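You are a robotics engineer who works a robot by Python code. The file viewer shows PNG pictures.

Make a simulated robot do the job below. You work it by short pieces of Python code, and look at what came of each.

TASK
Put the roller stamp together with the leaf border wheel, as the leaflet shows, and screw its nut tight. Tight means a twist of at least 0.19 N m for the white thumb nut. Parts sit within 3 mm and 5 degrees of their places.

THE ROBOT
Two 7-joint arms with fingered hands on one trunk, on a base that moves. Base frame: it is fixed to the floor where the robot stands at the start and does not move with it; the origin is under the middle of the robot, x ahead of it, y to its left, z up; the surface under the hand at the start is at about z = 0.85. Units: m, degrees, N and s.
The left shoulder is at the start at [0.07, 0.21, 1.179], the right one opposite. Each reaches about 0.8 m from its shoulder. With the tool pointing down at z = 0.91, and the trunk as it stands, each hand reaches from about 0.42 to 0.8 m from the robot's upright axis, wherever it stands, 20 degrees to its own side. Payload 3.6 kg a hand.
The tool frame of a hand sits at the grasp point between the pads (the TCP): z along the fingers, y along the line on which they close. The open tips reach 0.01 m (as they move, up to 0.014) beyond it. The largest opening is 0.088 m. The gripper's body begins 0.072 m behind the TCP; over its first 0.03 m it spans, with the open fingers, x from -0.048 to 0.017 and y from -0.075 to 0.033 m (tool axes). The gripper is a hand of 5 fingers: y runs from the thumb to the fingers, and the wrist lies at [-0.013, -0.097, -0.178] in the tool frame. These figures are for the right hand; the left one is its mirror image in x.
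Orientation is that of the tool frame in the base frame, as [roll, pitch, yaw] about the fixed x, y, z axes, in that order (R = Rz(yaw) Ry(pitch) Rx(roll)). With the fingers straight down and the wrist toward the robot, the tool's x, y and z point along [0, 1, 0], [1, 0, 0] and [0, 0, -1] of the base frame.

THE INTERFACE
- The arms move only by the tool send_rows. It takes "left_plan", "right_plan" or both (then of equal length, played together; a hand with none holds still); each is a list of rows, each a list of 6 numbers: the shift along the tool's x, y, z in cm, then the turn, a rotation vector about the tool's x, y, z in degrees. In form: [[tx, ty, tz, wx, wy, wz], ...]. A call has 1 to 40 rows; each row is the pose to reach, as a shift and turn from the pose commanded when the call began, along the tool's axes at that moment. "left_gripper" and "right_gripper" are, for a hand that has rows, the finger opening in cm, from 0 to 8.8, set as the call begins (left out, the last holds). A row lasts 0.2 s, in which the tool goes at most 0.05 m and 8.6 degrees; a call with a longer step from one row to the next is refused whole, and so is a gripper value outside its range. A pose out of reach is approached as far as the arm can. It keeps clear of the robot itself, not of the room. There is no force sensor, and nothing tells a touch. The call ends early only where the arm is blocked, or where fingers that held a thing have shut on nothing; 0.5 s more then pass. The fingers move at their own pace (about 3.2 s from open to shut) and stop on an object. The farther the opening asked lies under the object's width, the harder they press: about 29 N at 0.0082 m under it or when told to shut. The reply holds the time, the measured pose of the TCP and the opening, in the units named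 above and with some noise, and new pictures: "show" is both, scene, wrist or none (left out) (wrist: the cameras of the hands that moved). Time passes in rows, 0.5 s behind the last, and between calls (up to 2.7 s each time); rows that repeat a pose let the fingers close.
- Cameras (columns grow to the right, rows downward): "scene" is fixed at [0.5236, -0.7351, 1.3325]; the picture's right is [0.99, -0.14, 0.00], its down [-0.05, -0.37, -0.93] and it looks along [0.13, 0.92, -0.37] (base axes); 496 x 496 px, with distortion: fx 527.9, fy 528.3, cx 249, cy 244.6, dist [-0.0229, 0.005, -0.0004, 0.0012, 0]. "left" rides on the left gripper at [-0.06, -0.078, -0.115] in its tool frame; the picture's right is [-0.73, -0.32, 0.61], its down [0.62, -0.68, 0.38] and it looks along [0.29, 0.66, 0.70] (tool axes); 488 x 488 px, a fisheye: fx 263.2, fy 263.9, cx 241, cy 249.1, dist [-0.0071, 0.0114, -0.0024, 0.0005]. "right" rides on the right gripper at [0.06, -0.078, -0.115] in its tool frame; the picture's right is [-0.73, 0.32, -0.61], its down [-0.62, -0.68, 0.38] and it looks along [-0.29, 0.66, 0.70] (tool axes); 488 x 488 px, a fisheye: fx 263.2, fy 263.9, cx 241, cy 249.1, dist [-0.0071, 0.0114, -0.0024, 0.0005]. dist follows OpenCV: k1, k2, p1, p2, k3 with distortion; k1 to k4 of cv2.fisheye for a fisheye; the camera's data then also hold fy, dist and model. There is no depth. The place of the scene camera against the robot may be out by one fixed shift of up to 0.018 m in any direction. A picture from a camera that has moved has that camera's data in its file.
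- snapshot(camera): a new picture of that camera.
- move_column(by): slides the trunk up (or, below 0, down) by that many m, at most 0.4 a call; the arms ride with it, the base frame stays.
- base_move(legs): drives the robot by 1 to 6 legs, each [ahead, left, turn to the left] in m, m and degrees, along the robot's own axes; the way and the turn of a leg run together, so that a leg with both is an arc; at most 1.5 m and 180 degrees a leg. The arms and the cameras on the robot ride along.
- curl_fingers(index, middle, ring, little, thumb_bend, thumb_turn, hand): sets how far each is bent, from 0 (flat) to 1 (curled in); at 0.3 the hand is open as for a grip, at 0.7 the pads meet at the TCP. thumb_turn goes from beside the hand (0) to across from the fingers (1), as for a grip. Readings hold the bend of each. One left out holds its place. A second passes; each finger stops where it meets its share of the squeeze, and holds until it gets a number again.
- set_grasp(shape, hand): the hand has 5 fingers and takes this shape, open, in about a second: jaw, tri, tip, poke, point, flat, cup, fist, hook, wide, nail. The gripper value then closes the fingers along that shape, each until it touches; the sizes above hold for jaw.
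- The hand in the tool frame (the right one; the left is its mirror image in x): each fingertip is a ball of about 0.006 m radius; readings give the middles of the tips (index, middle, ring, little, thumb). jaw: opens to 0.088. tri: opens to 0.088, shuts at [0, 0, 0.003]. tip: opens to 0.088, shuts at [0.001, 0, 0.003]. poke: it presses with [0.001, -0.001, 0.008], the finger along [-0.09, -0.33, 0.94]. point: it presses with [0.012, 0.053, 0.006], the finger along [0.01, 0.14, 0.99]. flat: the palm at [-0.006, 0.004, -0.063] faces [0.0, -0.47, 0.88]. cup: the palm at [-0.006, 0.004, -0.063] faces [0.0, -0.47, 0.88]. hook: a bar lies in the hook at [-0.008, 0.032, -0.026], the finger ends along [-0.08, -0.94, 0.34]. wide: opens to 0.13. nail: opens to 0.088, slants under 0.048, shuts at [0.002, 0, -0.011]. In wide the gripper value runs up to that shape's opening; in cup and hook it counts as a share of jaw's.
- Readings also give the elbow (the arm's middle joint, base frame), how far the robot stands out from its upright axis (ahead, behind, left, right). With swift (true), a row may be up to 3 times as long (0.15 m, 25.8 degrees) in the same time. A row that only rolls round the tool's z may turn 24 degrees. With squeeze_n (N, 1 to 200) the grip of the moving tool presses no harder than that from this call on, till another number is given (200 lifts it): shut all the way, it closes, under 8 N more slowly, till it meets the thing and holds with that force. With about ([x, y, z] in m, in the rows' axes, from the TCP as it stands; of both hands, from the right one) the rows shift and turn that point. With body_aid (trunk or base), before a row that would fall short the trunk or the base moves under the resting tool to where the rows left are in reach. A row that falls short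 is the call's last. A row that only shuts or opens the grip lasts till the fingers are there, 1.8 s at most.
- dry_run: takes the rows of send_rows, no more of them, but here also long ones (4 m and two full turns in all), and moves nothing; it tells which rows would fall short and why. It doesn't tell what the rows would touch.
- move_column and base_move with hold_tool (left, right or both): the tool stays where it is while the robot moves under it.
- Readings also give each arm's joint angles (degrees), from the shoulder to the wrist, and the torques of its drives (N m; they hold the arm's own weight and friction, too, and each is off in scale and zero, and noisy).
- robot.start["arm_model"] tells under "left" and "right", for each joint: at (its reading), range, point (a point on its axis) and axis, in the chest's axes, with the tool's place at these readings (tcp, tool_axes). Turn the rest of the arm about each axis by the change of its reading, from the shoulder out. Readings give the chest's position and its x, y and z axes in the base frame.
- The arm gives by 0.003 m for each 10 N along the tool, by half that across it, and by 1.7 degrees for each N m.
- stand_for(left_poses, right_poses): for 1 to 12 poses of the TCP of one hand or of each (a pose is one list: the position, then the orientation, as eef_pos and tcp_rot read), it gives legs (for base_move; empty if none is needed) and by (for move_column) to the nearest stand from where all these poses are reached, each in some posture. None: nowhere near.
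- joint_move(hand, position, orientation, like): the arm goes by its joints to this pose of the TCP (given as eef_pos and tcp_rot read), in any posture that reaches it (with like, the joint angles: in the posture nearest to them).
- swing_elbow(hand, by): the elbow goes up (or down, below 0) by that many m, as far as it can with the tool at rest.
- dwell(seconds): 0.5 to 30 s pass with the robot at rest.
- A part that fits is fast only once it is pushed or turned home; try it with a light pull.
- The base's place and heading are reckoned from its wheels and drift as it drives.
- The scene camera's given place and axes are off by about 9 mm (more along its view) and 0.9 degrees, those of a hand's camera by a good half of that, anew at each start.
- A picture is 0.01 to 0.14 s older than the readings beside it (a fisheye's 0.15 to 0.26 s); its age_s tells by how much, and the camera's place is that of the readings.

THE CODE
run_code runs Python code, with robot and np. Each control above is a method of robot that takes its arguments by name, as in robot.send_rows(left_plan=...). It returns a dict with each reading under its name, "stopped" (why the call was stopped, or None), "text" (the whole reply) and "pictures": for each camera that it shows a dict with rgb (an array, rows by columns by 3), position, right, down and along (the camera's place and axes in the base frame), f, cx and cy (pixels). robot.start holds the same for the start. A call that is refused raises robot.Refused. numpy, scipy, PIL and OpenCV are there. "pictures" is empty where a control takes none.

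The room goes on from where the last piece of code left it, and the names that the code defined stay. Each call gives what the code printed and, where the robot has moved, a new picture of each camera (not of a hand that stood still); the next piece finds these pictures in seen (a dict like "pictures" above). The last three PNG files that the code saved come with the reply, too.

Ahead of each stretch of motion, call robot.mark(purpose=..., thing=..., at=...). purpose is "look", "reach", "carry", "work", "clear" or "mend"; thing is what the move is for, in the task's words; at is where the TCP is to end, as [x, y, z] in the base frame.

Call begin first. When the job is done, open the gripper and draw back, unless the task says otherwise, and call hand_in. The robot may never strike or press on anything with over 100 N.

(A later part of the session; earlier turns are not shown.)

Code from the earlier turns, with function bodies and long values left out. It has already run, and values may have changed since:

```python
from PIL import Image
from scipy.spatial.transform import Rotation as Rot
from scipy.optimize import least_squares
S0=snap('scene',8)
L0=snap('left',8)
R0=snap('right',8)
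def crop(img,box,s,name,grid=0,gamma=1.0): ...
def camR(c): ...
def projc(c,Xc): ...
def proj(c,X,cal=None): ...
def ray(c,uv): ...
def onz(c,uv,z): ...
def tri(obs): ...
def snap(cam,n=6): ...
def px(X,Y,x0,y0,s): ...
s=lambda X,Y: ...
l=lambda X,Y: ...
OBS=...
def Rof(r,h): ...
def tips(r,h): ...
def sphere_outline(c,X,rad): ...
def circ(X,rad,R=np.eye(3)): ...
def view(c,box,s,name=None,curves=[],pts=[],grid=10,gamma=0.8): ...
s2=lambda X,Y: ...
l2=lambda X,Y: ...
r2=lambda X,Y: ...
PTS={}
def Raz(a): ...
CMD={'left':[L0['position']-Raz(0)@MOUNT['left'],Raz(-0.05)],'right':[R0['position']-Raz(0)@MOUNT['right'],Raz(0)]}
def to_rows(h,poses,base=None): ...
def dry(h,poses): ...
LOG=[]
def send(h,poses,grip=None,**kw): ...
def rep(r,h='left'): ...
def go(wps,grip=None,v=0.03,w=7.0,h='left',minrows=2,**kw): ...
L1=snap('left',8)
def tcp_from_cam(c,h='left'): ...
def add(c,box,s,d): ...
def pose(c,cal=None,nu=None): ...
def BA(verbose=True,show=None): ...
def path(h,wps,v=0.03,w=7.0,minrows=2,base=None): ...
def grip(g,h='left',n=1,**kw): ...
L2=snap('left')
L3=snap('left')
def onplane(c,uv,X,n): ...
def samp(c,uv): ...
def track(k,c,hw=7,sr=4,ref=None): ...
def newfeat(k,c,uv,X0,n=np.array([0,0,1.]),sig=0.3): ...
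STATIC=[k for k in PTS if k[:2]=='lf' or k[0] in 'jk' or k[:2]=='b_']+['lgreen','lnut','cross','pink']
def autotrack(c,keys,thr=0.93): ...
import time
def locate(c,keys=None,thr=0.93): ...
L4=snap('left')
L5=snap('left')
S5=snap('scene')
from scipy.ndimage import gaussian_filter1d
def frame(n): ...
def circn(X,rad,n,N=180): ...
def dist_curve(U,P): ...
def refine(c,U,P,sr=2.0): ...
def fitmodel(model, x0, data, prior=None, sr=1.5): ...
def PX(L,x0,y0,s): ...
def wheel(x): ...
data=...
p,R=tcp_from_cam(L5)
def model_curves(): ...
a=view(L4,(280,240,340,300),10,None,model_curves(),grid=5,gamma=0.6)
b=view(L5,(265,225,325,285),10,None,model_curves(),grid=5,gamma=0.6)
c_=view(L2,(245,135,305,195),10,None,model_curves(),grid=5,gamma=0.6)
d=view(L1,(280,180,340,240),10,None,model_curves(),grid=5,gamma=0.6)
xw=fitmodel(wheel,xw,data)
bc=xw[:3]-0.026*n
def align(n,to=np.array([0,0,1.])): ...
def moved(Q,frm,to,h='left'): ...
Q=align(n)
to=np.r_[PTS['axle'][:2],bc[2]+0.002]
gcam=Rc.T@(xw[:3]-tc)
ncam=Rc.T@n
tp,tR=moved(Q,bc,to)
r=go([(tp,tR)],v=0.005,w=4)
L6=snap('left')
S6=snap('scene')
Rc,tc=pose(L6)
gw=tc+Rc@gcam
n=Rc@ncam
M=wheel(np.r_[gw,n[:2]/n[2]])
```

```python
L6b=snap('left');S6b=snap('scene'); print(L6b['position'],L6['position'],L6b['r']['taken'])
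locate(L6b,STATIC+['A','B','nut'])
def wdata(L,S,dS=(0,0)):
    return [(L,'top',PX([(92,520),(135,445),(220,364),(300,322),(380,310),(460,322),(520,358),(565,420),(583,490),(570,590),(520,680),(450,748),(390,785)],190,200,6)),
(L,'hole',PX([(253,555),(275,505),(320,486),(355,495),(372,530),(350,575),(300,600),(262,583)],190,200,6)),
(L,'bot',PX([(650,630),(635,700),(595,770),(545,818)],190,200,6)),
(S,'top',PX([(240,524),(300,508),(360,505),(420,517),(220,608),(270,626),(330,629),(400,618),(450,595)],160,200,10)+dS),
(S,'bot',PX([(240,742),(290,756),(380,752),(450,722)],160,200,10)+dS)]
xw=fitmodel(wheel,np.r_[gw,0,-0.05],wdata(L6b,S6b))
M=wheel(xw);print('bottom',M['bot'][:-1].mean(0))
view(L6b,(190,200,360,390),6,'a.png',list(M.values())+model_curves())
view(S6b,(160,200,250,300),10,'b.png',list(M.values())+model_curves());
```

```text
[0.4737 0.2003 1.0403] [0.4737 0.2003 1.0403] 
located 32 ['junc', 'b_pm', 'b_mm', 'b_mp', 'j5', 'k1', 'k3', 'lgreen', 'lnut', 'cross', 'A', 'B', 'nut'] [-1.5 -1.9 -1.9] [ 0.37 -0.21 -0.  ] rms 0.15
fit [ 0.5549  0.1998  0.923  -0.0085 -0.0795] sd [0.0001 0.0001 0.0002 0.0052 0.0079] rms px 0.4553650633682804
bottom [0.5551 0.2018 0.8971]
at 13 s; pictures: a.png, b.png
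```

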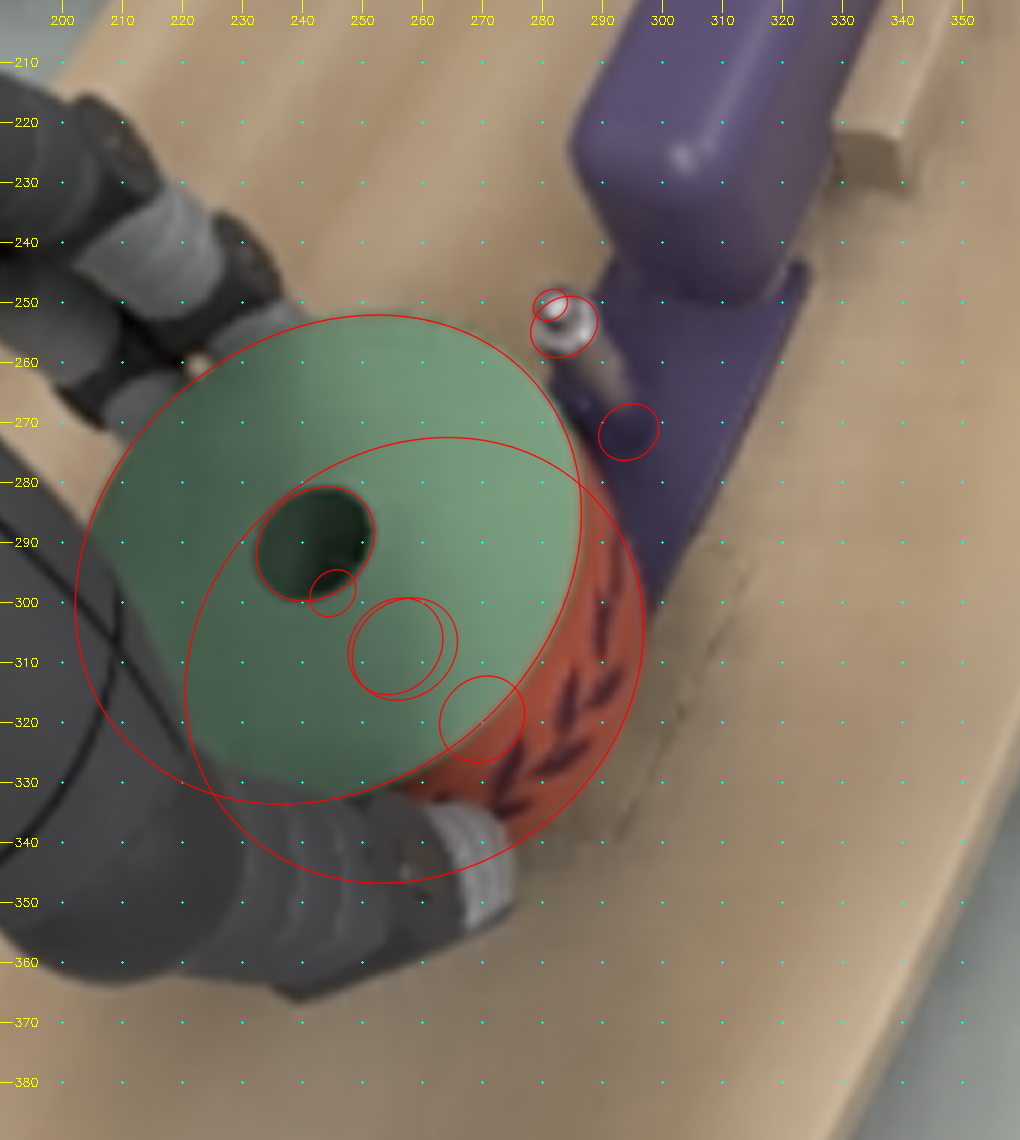

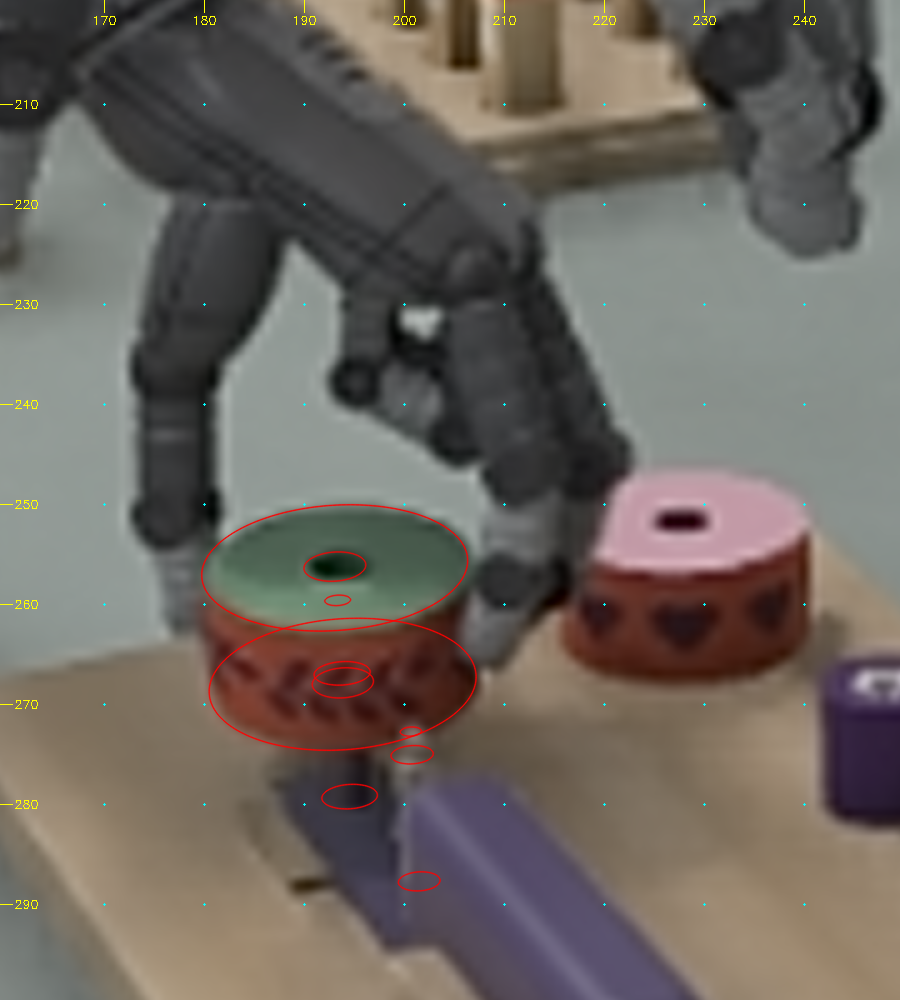

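```python
def go(wps,grip=None,v=0.03,w=7.0,h='left',minrows=2,hold=0,**kw):
    P_=path(h,[(np.array(p,float),R) for p,R in wps],v,w,minrows); return send(h,P_+[P_[-1]]*hold,grip,**kw)
n=np.array([xw[3],xw[4],1]);n/=np.linalg.norm(n)
Rc,tc=pose(L6b); gcam=Rc.T@(xw[:3]-tc); ncam=Rc.T@n
p0,Rr=CMD['left']
r=go([(p0+[0,0.0014,-0.0003],Rr),(p0+[0,0.0014,-0.006],Rr)],v=0.002,hold=1,squeeze_n=6)
L7=snap('left');S7=snap('scene')
locate(L7,STATIC+['A','B','nut'])
Rc,tc=pose(L7); gw=tc+Rc@gcam; n=Rc@ncam; print('wheel top',gw,'n',n,'axle',PTS['axle'])
M=wheel(np.r_[gw,n[:2]/n[2]])
view(L7,(190,200,360,390),6,'a.png',list(M.values())+model_curves())
view(S7,(160,200,250,300),10,'b.png',list(M.values())+model_curves());
```

```text
t 14.9 stopped None cmd [0.5576 0.2064 0.9065] pos [0.5569, 0.2049, 0.908] [-179.7, 12.3, 69.9] w 0.0465
   cam-derived tcp [0.5571 0.2063 0.9076]
   tips [[-0.0071, 0.0297, 0.0046], [0.0073, 0.0281, 0.0041], [0.0205, -0.0039, -0.0546], [0.0307, -0.0046, -0.0583], [-0.0003, -0.0314, 0.0028]] bend [0.48, 0.5, 1.0, 1.0, 0.48, 1.0]
   tq [11.41, 2.01, 6.23, 1.26, -0.23, 0.62, 0.01] q [64.8, 57.7, -74.3, 100.2, 71.7, -48.2, 26.8]
located 32 ['junc', 'b_pm', 'b_mm', 'b_mp', 'j5', 'k1', 'k2', 'k3', 'lgreen', 'lnut', 'cross', 'A', 'B', 'nut'] [-0.3  0.1  1.3] [-0.06 -0.13 -0.11] rms 0.18
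wheel top [0.5545 0.2015 0.9187] n [-0.0051 -0.0734  0.9973] axle [0.5551 0.2023 0.9146]
at 15 s; pictures: scene, left, a.png, b.png
```

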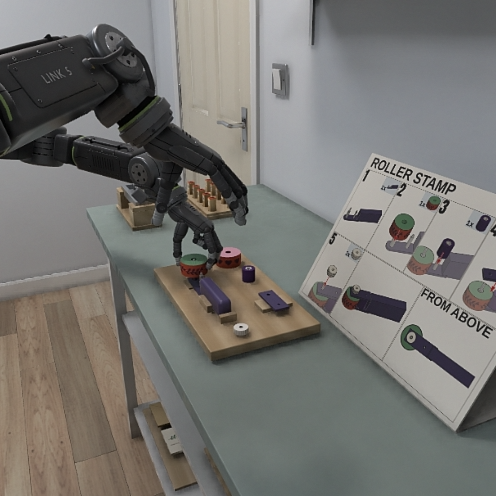

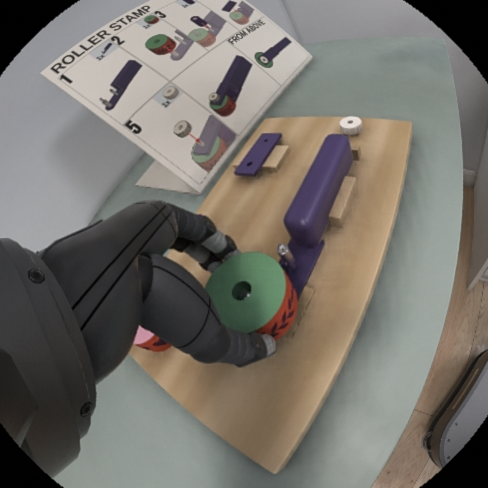

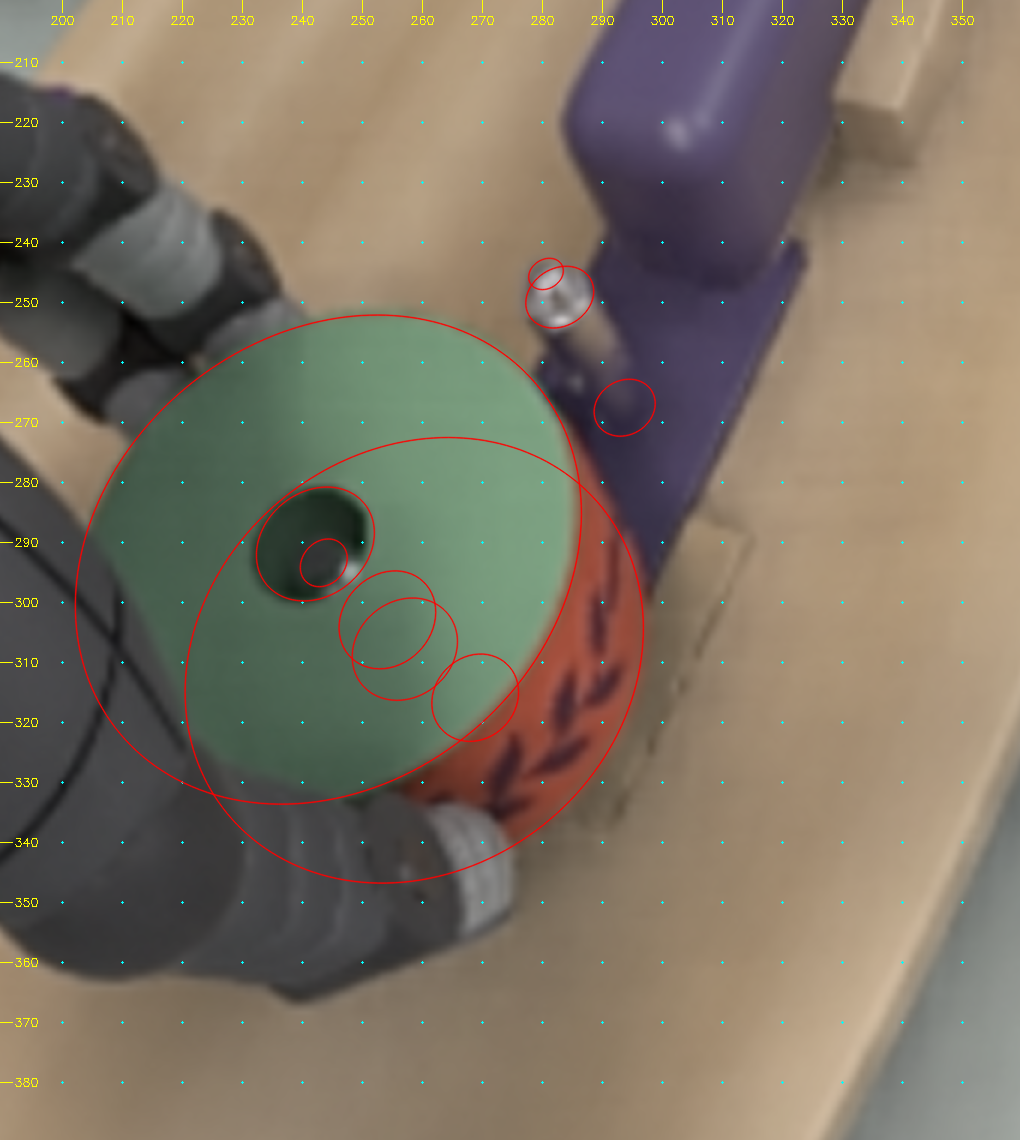

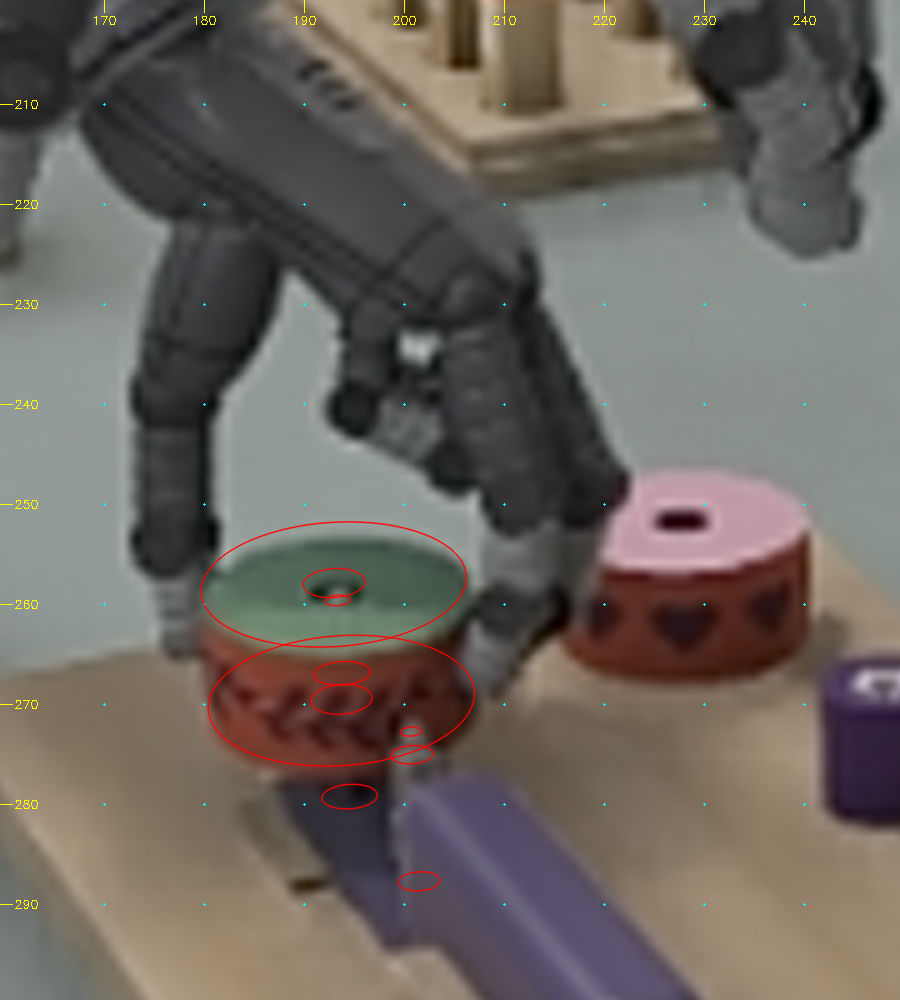

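```python
p0,Rr=CMD['left']
Q=align(np.array([0,-0.04,1])/np.hypot(1,0.04)); cen=gw-0.013*n
tp,tR=moved(Q,cen,cen+[0.0004,0,-0.008])
robot.mark(purpose='carry',thing='leaf border wheel',at=(tp+[0,0,-0.0105]).tolist())
r=go([(tp,tR),(tp+[0,0,-0.0105],tR)],v=0.006)
L8=snap('left');S8=snap('scene')
locate(L8,STATIC+['A','B','nut'])
M=wheel(np.r_[PTS['axle'][:2],0.898,0,0])
view(L8,(190,200,360,390),6,'a.png',list(M.values())+model_curves())
view(S8,(160,200,250,300),10,'b.png',list(M.values())+model_curves());
```

```text
t 16.5 stopped None cmd [0.558  0.2064 0.8878] pos [0.5568, 0.2054, 0.8896] [179.4, 14.3, 70.1] w 0.0467
   cam-derived tcp [0.5559 0.2053 0.8893]
   tips [[-0.0071, 0.0297, 0.0046], [0.0073, 0.0281, 0.0041], [0.0205, -0.0039, -0.0546], [0.0307, -0.0046, -0.0583], [-0.0003, -0.0314, 0.0028]] bend [0.48, 0.5, 1.0, 1.0, 0.48, 1.0]
   tq [10.9, 2.58, 5.45, 1.17, -0.11, 0.37, -0.05] q [62.0, 57.6, -74.3, 98.6, 72.2, -44.1, 25.7]
located 29 ['junc', 'b_pm', 'b_mm', 'j5', 'k1', 'k3', 'lgreen', 'lnut', 'cross', 'A', 'B', 'nut'] [ 0.3 -0.1 -0. ] [ 0.   -0.01  0.11] rms 0.22
at 17 s; pictures: scene, left, a.png, b.png
```

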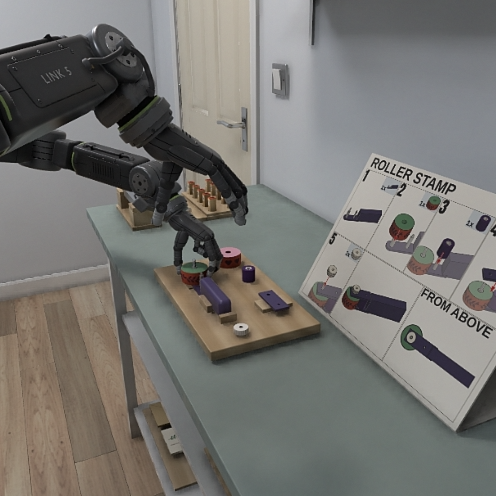

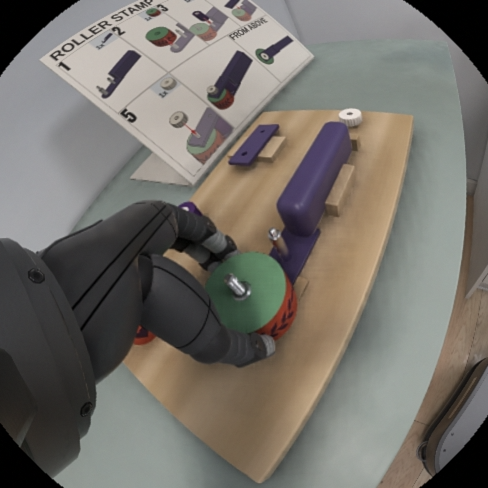

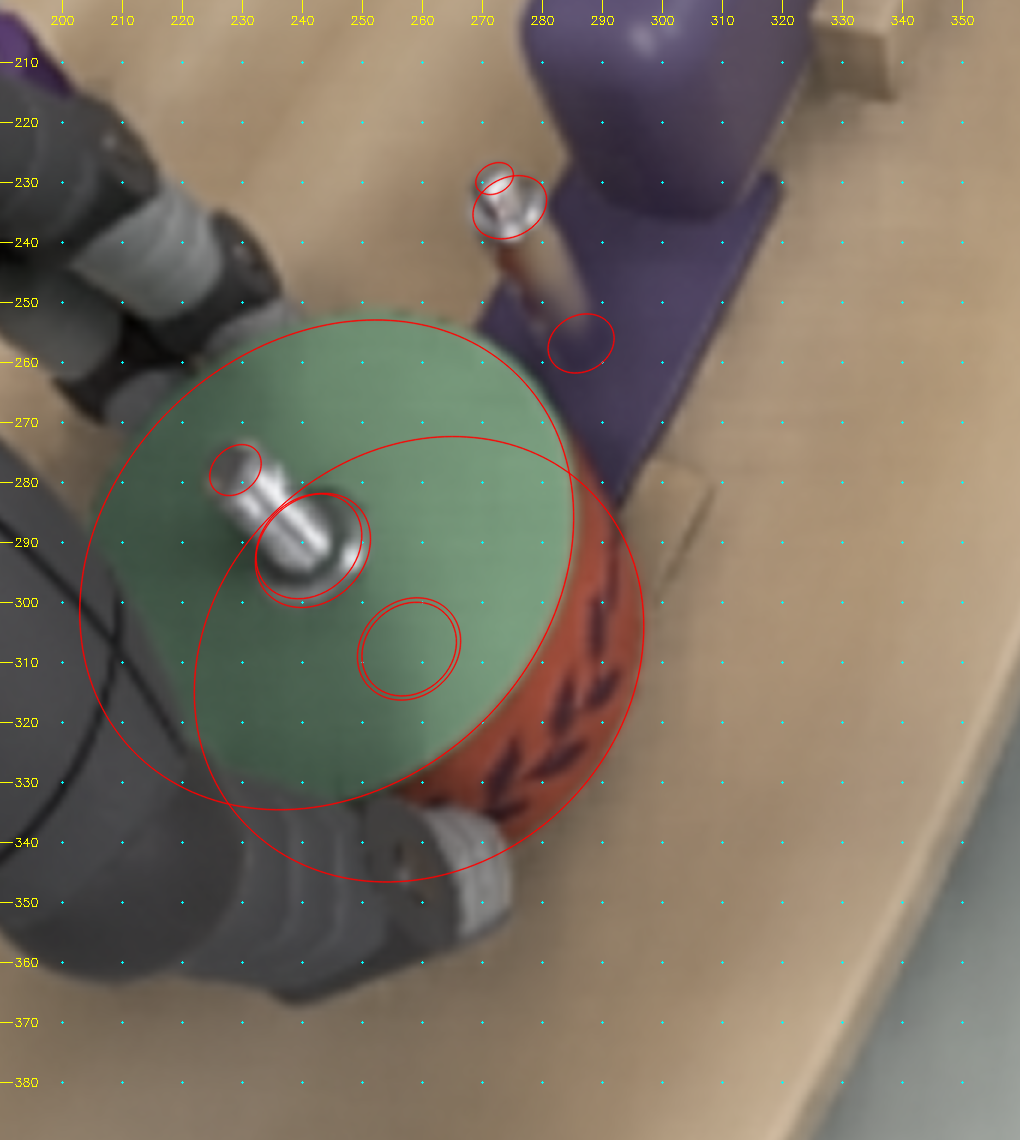

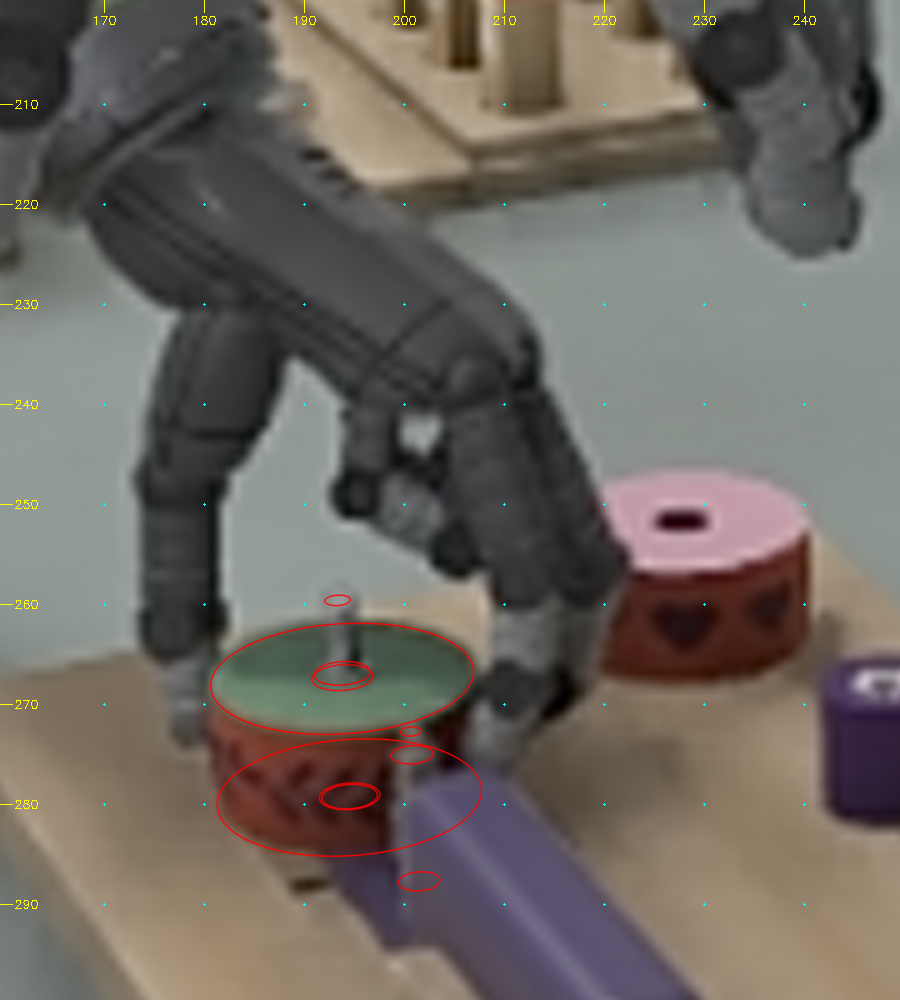

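```python
p0,Rr=CMD['left']
robot.mark(purpose='clear',thing='leaf border wheel',at=[p0[0],p0[1],0.935])
r=grip(6.4)
r=go([([p0[0]+0.001,p0[1],0.922],Rr),([p0[0]+0.012,p0[1]-0.002,0.942],Raz(-13)@Rot.from_euler('y',-9,degrees=True).as_matrix())],v=0.02,show='none') if False else None
ink=PTS['ink'];print(ink)
robot.mark(purpose='reach',thing='ink roller',at=[ink[0],ink[1],0.884])
Rk=Raz(10)
def slerp(A,B,t): return A@Rot.from_rotvec(t*Rot.from_matrix(A.T@B).as_rotvec()).as_matrix()
r=go([([p0[0]+0.001,p0[1],0.922],Rr),([p0[0]+0.03,p0[1]-0.004,0.945],slerp(Rr,Rk,0.35)),([ink[0],ink[1],0.925],Rk)],v=0.025,hold=1)
L9=snap('left');S9=snap('scene');r9=r
locate(L9,STATIC+['A','B','nut'])
view(L9,(170,100,420,420),4,'a.png',[circ(ink,0.0125),circ(ink,0.0045)]+model_curves(),pts=[PTS[k] for k in ['A','B','nut']])
view(S9,(160,200,290,320),8,'b.png',list(M.values())+model_curves());
```

```text
t 18.2 stopped None cmd [0.558  0.2064 0.8878] pos [0.5575, 0.205, 0.8901] [179.5, 14.3, 70.2] w 0.0653
   cam-derived tcp [0.5558 0.2043 0.8886]
   tips [[-0.0066, 0.0374, 0.0039], [0.0075, 0.0375, 0.004], [0.021, -0.0064, -0.0477], [0.0307, -0.0064, -0.0532], [0.0, -0.0392, 0.0027]] bend [0.41, 0.41, 0.96, 0.97, 0.4, 0.99]
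   tq [11.7, 2.65, 6.09, 1.33, -0.12, 0.6, -0.04] q [62.0, 57.5, -74.3, 98.5, 72.1, -44.1, 25.8]
[0.6612 0.189  0.8939]
t 22.1 stopped None cmd [0.6612 0.189  0.925 ] pos [0.6595, 0.1871, 0.9258] [-179.8, 0.2, 100.1] w 0.0653
   cam-derived tcp [0.6599 0.1872 0.9276]
   tips [[-0.0066, 0.0374, 0.0039], [0.0075, 0.0375, 0.004], [0.02, -0.0057, -0.0472], [0.0301, -0.0065, -0.0517], [0.0, -0.0392, 0.0027]] bend [0.41, 0.41, 0.95, 0.96, 0.4, 0.99]
   tq [15.15, 0.08, 5.72, 0.98, -0.44, 0.38, -0.04] q [73.9, 35.1, -77.7, 80.1, 45.6, -69.3, 59.3]
located 13 ['junc', 'k1', 'cross', 'pink', 'B'] [ 0.9 -0.  -1.7] [ 0.07  0.02 -0.04] rms 0.24
at 22 s; pictures: scene, left, a.png, b.png
```

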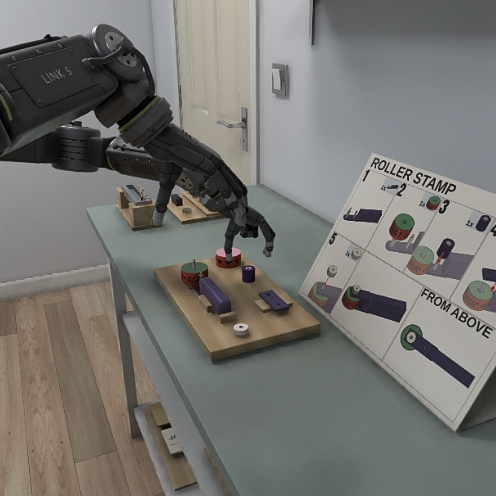

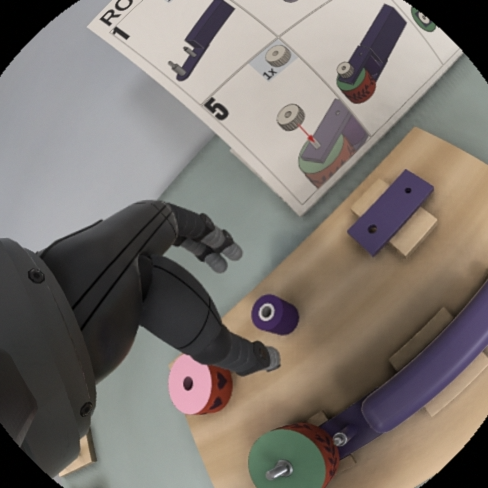

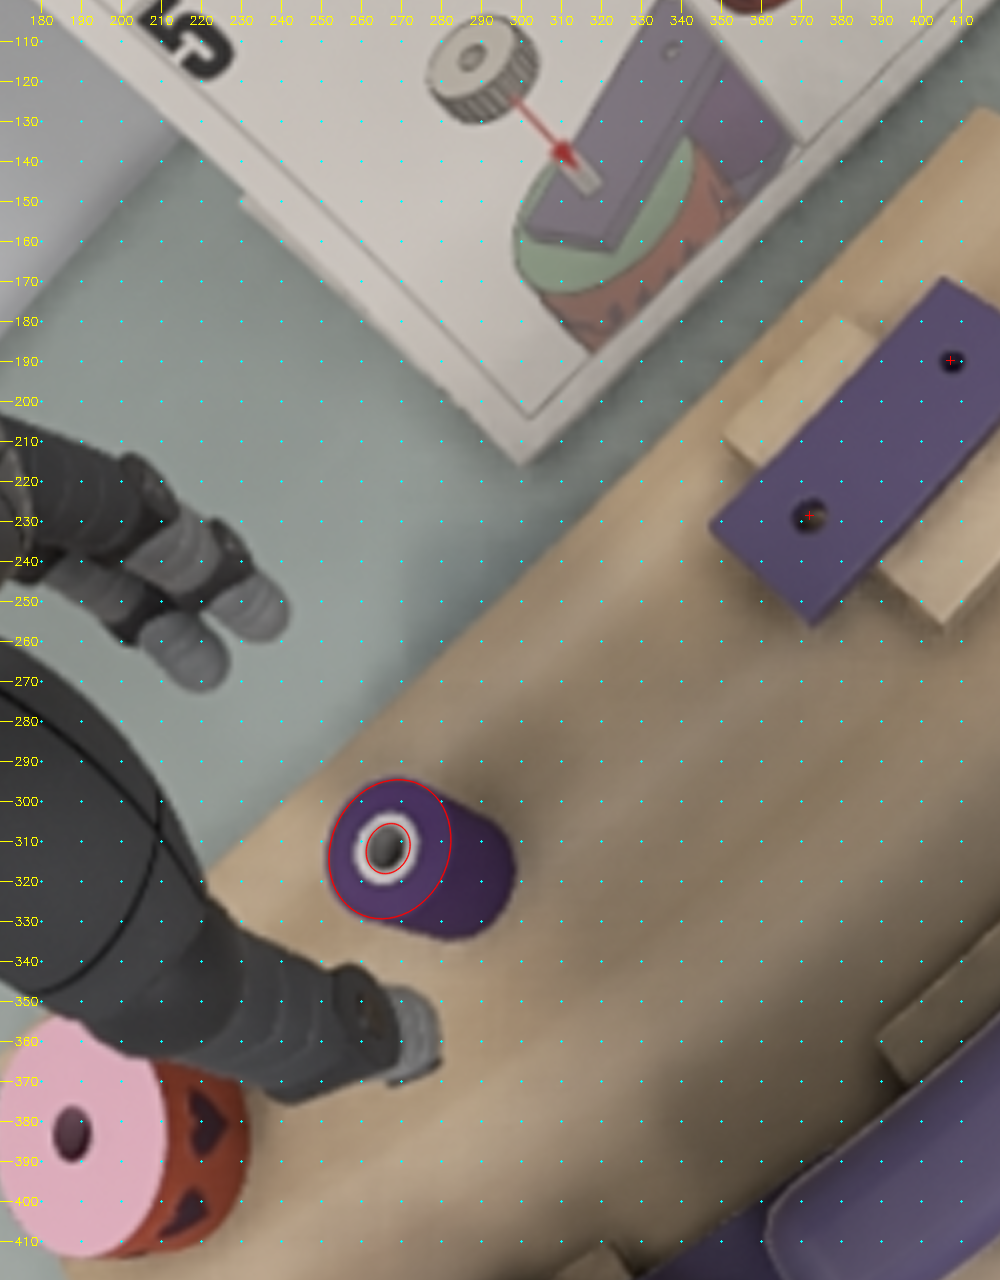

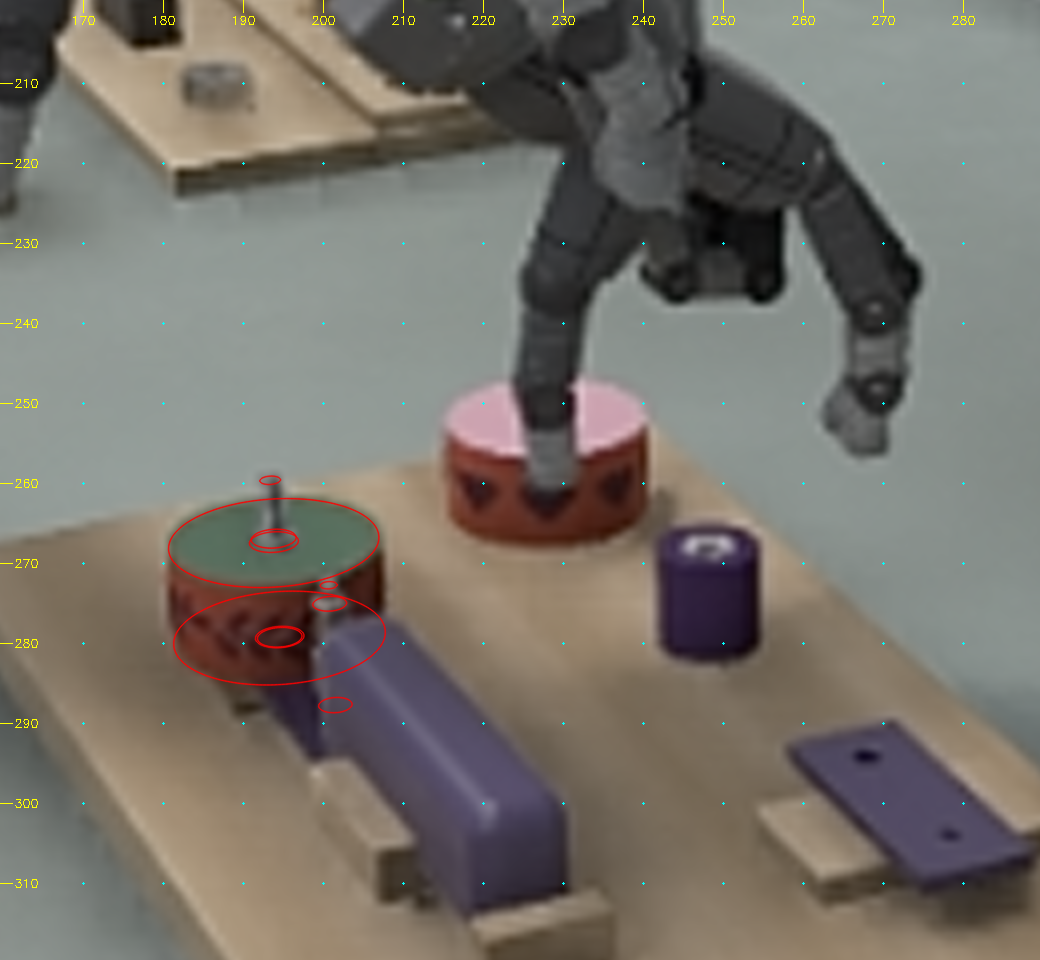

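```python
view(L9,(245,415,365,488),10,'a.png',model_curves(),grid=5)
view(L9,(340,115,460,265),8,'b.png',pts=[PTS[k] for k in ['A','B','p1','p2','p3','p4','b_pm','k1','k2']])
view(L9,(80,0,460,220),3.3,'c.png',grid=0);
```

```text
at 22 s; pictures: a.png, b.png, c.png
```

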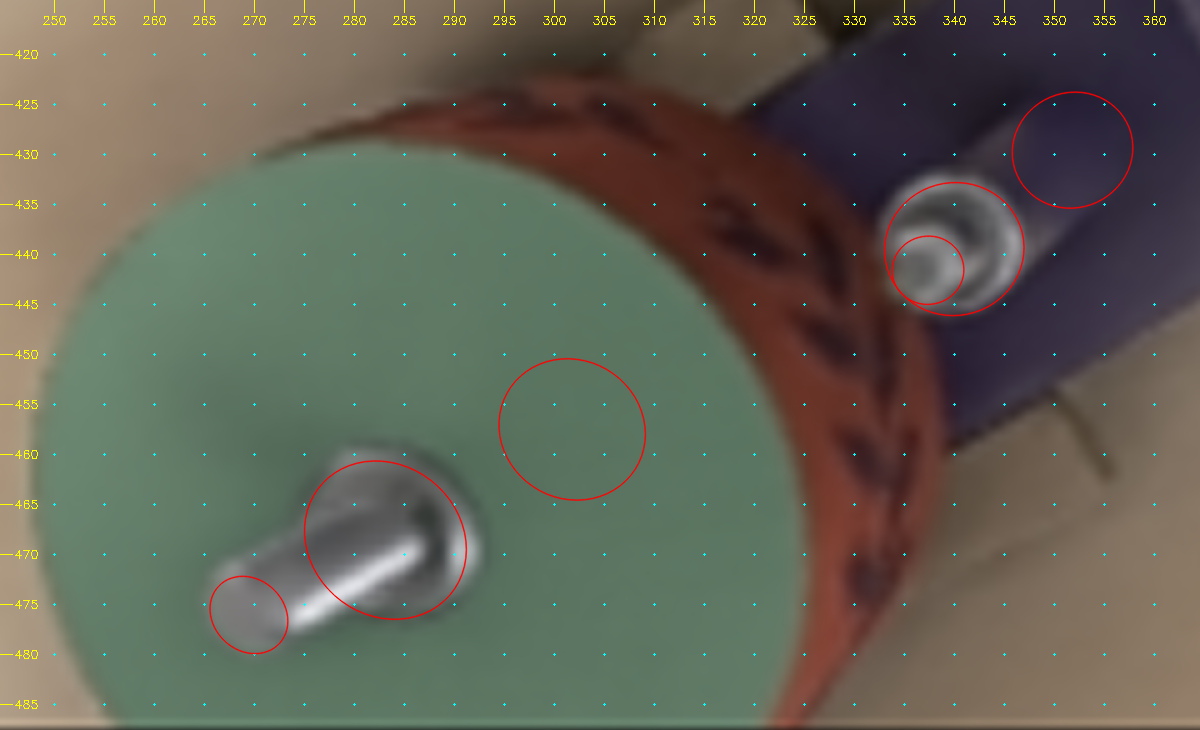

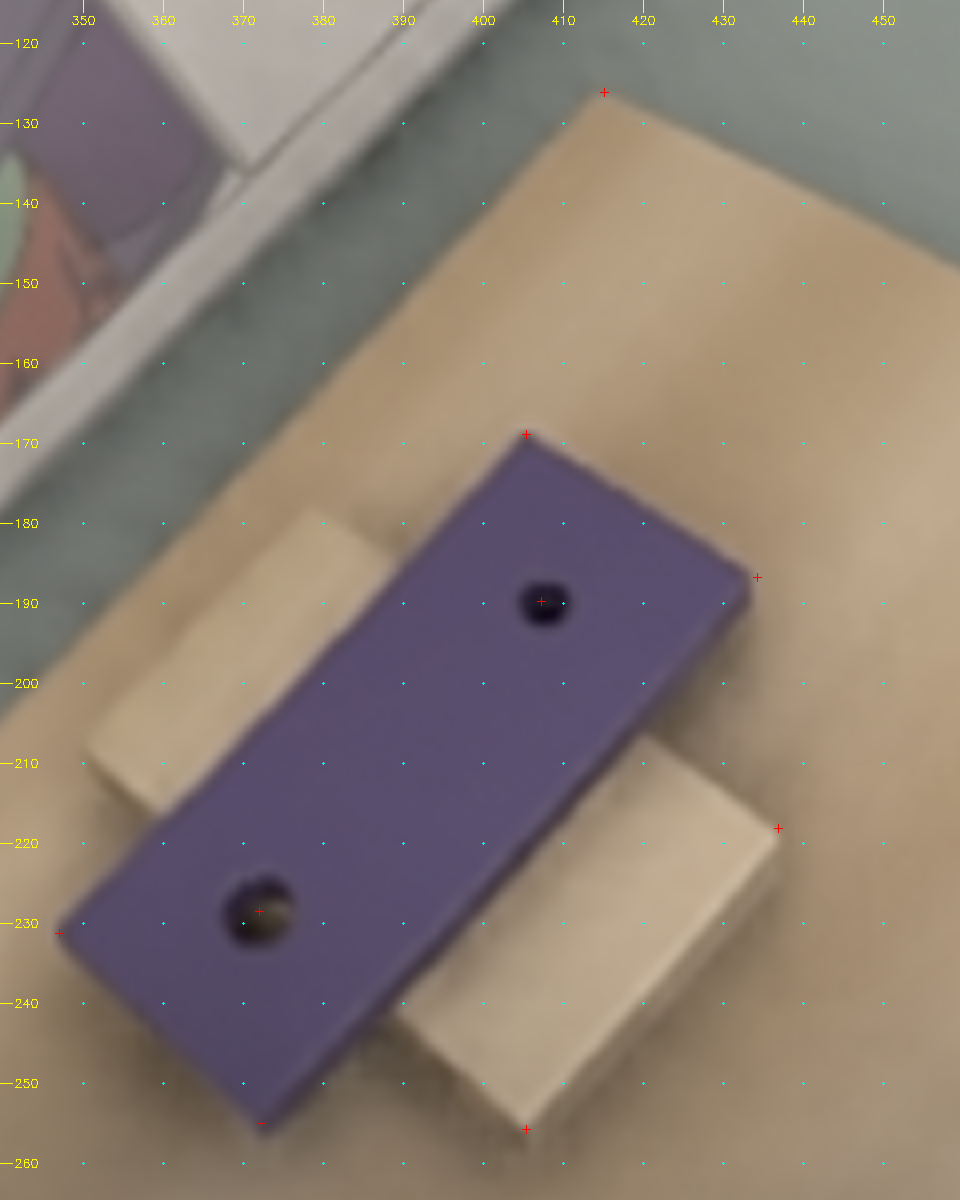

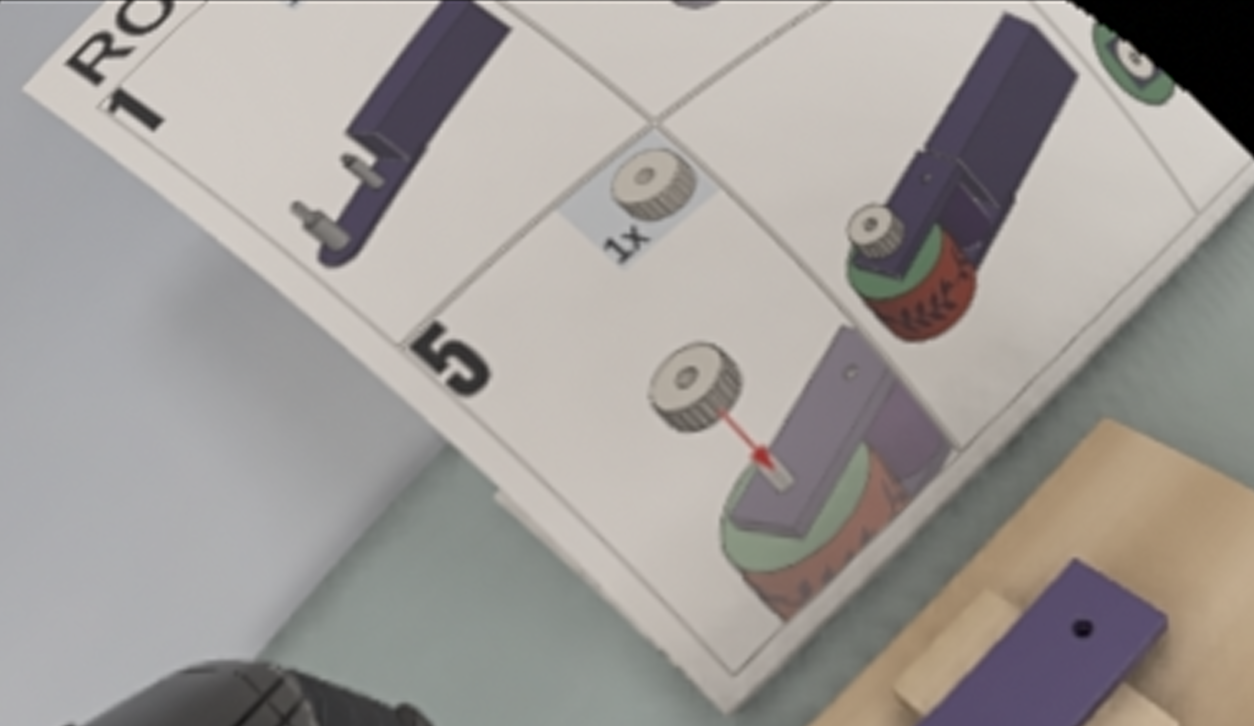

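```python
add(L9,(245,415),10,{'axle':(249,613),'axsh':(390,536),'pin':(921,271),'pinsh':(951,245)})
add(L9,(340,115),8,{'A':(259,912),'B':(545,603),'p3':(526,431),'p2':(55,933),'p4':(753,576),'p1':(260,1132)})
add(L9,(170,100),4,{'ink':(386.5,848)})
for c in [L6,L7,L8,L9]: autotrack(c,[k for k in STATIC if len(OBS[k])>1 and k not in('b_pm','j5')]+['A','B','nut'])
STATIC=[k for k in STATIC if k not in ('b_pm','j5') and len(OBS[k])>1]
OBS['j5']=[o for o in OBS['j5'] if o[0] is not L5]
for c in [L0,R0,L1,L2,L3,L4,L5,L6,L7,L8,L9]: c['loose']=2.5
t0=time.time();BA(show=['green','axle','axsh','pin','pinsh','A','B','nut','ink','p1','p2','p3','p4','k1','k2','b_mm']);print(time.time()-t0)
def truetcp(c,h='left'):
    p,R=tcp_from_cam(c,h); Q=Rot.from_rotvec(c['nu'][3:]).as_matrix(); t=pose(c,None,np.zeros(6))[1]
    return t+c['nu'][:3]+Q@(p-t),Q@R
for c,(rr,pc,Rc_) in zip([L1,L2,L3,L4,L5,L6,L7,L8,None,L9],LOG):
    if c is not None:
        p,R=truetcp(c); print(((p-pc)*1000).round(1),Rot.from_matrix(R@Rc_.T).as_rotvec(degrees=True).round(2),((np.array(rr['left_eef_pos'])-pc)*1000).round(1))
ink=PTS['ink']
p,R=truetcp(L9); e=p-CMD['left'][0]
r=go([(np.array([ink[0],ink[1],0.8845])-e,Rk)],grip=4.0,v=0.012,hold=0)
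L10=snap('left');S10=snap('scene')
r=grip(0,squeeze_n=8)
L11=snap('left');S11=snap('scene');r11=r
locate(L10,STATIC+['A','B','ink']);locate(L11,STATIC+['A','B'])
cur=[circ(ink,0.0125),circ(ink,0.0045),circ(ink-[0,0,0.026],0.0125)]
view(L10,(190,230,300,360),8,'a.png',cur);view(L11,(190,230,300,360),8,'b.png',cur)
view(S11,(215,235,285,295),14,'c.png',cur);
```

```text
scene [ 9.2 -0.1 -8.9] [-0.67 -0.24  0.76] sd [2.5 2.  2.6] [0.12 0.14 0.13]
left [-0.1 -1.  -7.2] [ 0.5   0.32 -0.22] sd [0.6 0.7 0.9] [0.12 0.12 0.12]
right [2.2 0.8 2.7] [-0.36  0.11 -0.32] sd [1.1 1.1 1.3] [0.23 0.2  0.18]
 nu [-0.2 -0.2  0.1] [-0.01  0.04 -0.09]
 nu [ 0.   0.4 -1. ] [0.01 0.09 0.02]
 nu [ 0.2 -0.4  0.7] [0.04 0.02 0.11]
 nu [ 0.6 -0.  -0.9] [0.01 0.05 0.01]
 nu [-0.2  0.1 -0.2] [-0.03  0.06 -0.01]
 nu [0.2 0.  0.5] [-0.    0.08  0.14]
 nu [-0.4  0.6 -0. ] [-0.12 -0.03 -0.18]
 nu [0.8 0.1 0.5] [-0.06 -0.04  0.05]
 nu [-1.4 -1.5 -1.2] [ 0.32 -0.13 -0.03]
 nu [-0.4  0.5  1.6] [-0.09 -0.12 -0.12]
 nu [0.4 0.2 0.2] [-0.05  0.01  0.09]
green [0.5591 0.2689 0.8947] [0.7 0.7 1. ] [0.2, 0.2, 0.0, 0.1]
axle [0.5552 0.2019 0.9147] [0.7 0.7 1. ] [0.9, 1.0, 0.0, 0.1, 0.1]
axsh [0.5552 0.2019 0.8989] [0.7 0.7 1. ] [0.2, 0.6, 0.1, 0.4]
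pin [0.5665 0.163  0.9041] [0.7 0.7 1. ] [0.3, 0.7, 0.3, 0.2, 0.3]
pinsh [0.5665 0.163  0.899 ] [0.7 0.7 1. ] [0.1, 0.4, 0.5, 0.3]
A [0.6846 0.0985 0.8812] [0.8 0.7 1. ] [0.2, 0.2, 0.2, 0.1, 0.3, 0.2, 0.2, 0.1, 0.0, 0.1, 0.1, 0.0]
B [0.6961 0.0598 0.8812] [0.8 0.7 1. ] [0.1, 0.5, 0.1, 0.0, 0.2, 0.2, 0.2, 0.2, 0.4, 0.2, 0.1, 0.2]
nut [ 0.6203 -0.0031  0.8806] [0.8 0.8 1. ] [0.1, 0.1, 0.1, 0.1, 0.1, 0.1, 0.1, 0.2, 0.1]
ink [0.6611 0.1889 0.8943] [0.7 0.7 1. ] [0.0, 0.2, 0.3, 0.2, 0.1]
p1 [0.6667 0.1081 0.881 ] [0.8 0.7 1. ] [0.5, 0.4, 0.5, 0.6, 0.3]
p2 [0.6937 0.1155 0.8811] [0.9 0.8 1. ] [0.1, 0.6, 0.3, 0.1, 0.2]
p3 [0.7131 0.0493 0.881 ] [1.  0.9 1. ] [0.3, 0.4, 0.5, 0.3, 0.2]
p4 [0.6863 0.0416 0.881 ] [0.9 0.8 1. ] [0.0, 0.1, 0.4, 0.2, 0.2]
k1 [0.6569 0.0876 0.8746] [1.2 1.  1.3] [0.2, 0.2, 0.0, 0.0, 0.1, 0.1, 0.1, 0.3]
k2 [0.6656 0.055  0.876 ] [0.9 0.8 1.1] [0.4, 0.2, 0.1, 0.2, 0.4]
b_mm [ 0.5664 -0.0498  0.8673] [0.9 1.  1. ] [0.7, 0.6, 0.8, 0.2, 0.0, 0.2, 0.4, 0.3, 0.2, 0.2, 0.2]
2.5015106201171875
[-0.1  0.4  0.5] [-0.2   0.03  0.17] [-0.1 -1.5  1.9]
[-1.7 -0.7  1.6] [ 0.05  0.1  -0.28] [-1.2  0.2  1.1]
[-1.7  0.1  1.1] [-0.05  0.17 -0.19] [-1.1  0.6  0.8]
[-1.2  0.1  1.7] [ 0.09 -0.03 -0.57] [-1.8  0.5  1.2]
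[-1.  -0.8  1.4] [ 0.1   0.08 -0.34] [ 0.1 -0.8  2.1]
[-0.7 -0.4  1.2] [ 0.28 -0.06 -0.39] [-0.3 -0.4  2.5]
[-1.  -0.3  2.6] [-0.04  0.06 -0.33] [-0.7 -1.5  1.5]
[-1.5 -0.5  1.9] [ 0.06 -0.13  0.16] [-1.2 -1.   1.8]
[-0.9 -2.2  1.4] [-0.12  0.16 -0.11] [-1.7 -1.9  0.8]
t 23.8 stopped None cmd [0.662  0.191  0.8831] pos [0.6609, 0.1895, 0.8846] [-179.8, 0.2, 100.1] w 0.0404
   cam-derived tcp [0.661  0.1913 0.8862]
   tips [[-0.0071, 0.0266, 0.0032], [0.0066, 0.0253, 0.0028], [0.0211, -0.006, -0.046], [0.0311, -0.0063, -0.0517], [-0.0009, -0.0276, 0.0027]] bend [0.52, 0.51, 0.95, 0.96, 0.51, 1.0]
   tq [14.57, -0.16, 5.35, 0.91, -0.52, 0.41, -0.03] q [71.0, 34.2, -80.3, 77.0, 43.3, -64.2, 60.9]
t 25.7 stopped None cmd [0.662  0.191  0.8831] pos [0.6611, 0.1896, 0.8842] [-179.8, 0.2, 100.1] w 0.0179
   cam-derived tcp [0.6611 0.1913 0.8858]
   tips [[-0.0069, 0.0147, 0.0045], [0.008, 0.0139, 0.0033], [0.0212, -0.0067, -0.0515], [0.0305, -0.0067, -0.0557], [0.0, -0.0181, 0.0032]] bend [0.61, 0.62, 0.99, 1.0, 0.6, 1.0]
   tq [15.19, 0.67, 5.42, 1.31, -0.45, 0.3, -0.01] q [71.0, 34.2, -80.3, 76.9, 43.3, -64.2, 60.9]
located 11 ['k2', 'pink', 'A', 'B', 'ink'] [ 1.  -1.7 -0.9] [-0.01 -0.   -0.02] rms 0.15
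located 10 ['k2', 'pink', 'A', 'B'] [ 1.1 -1.5 -1.5] [-0.03  0.   -0.02] rms 0.15
at 26 s; pictures: scene, left, a.png, b.png, c.png
```

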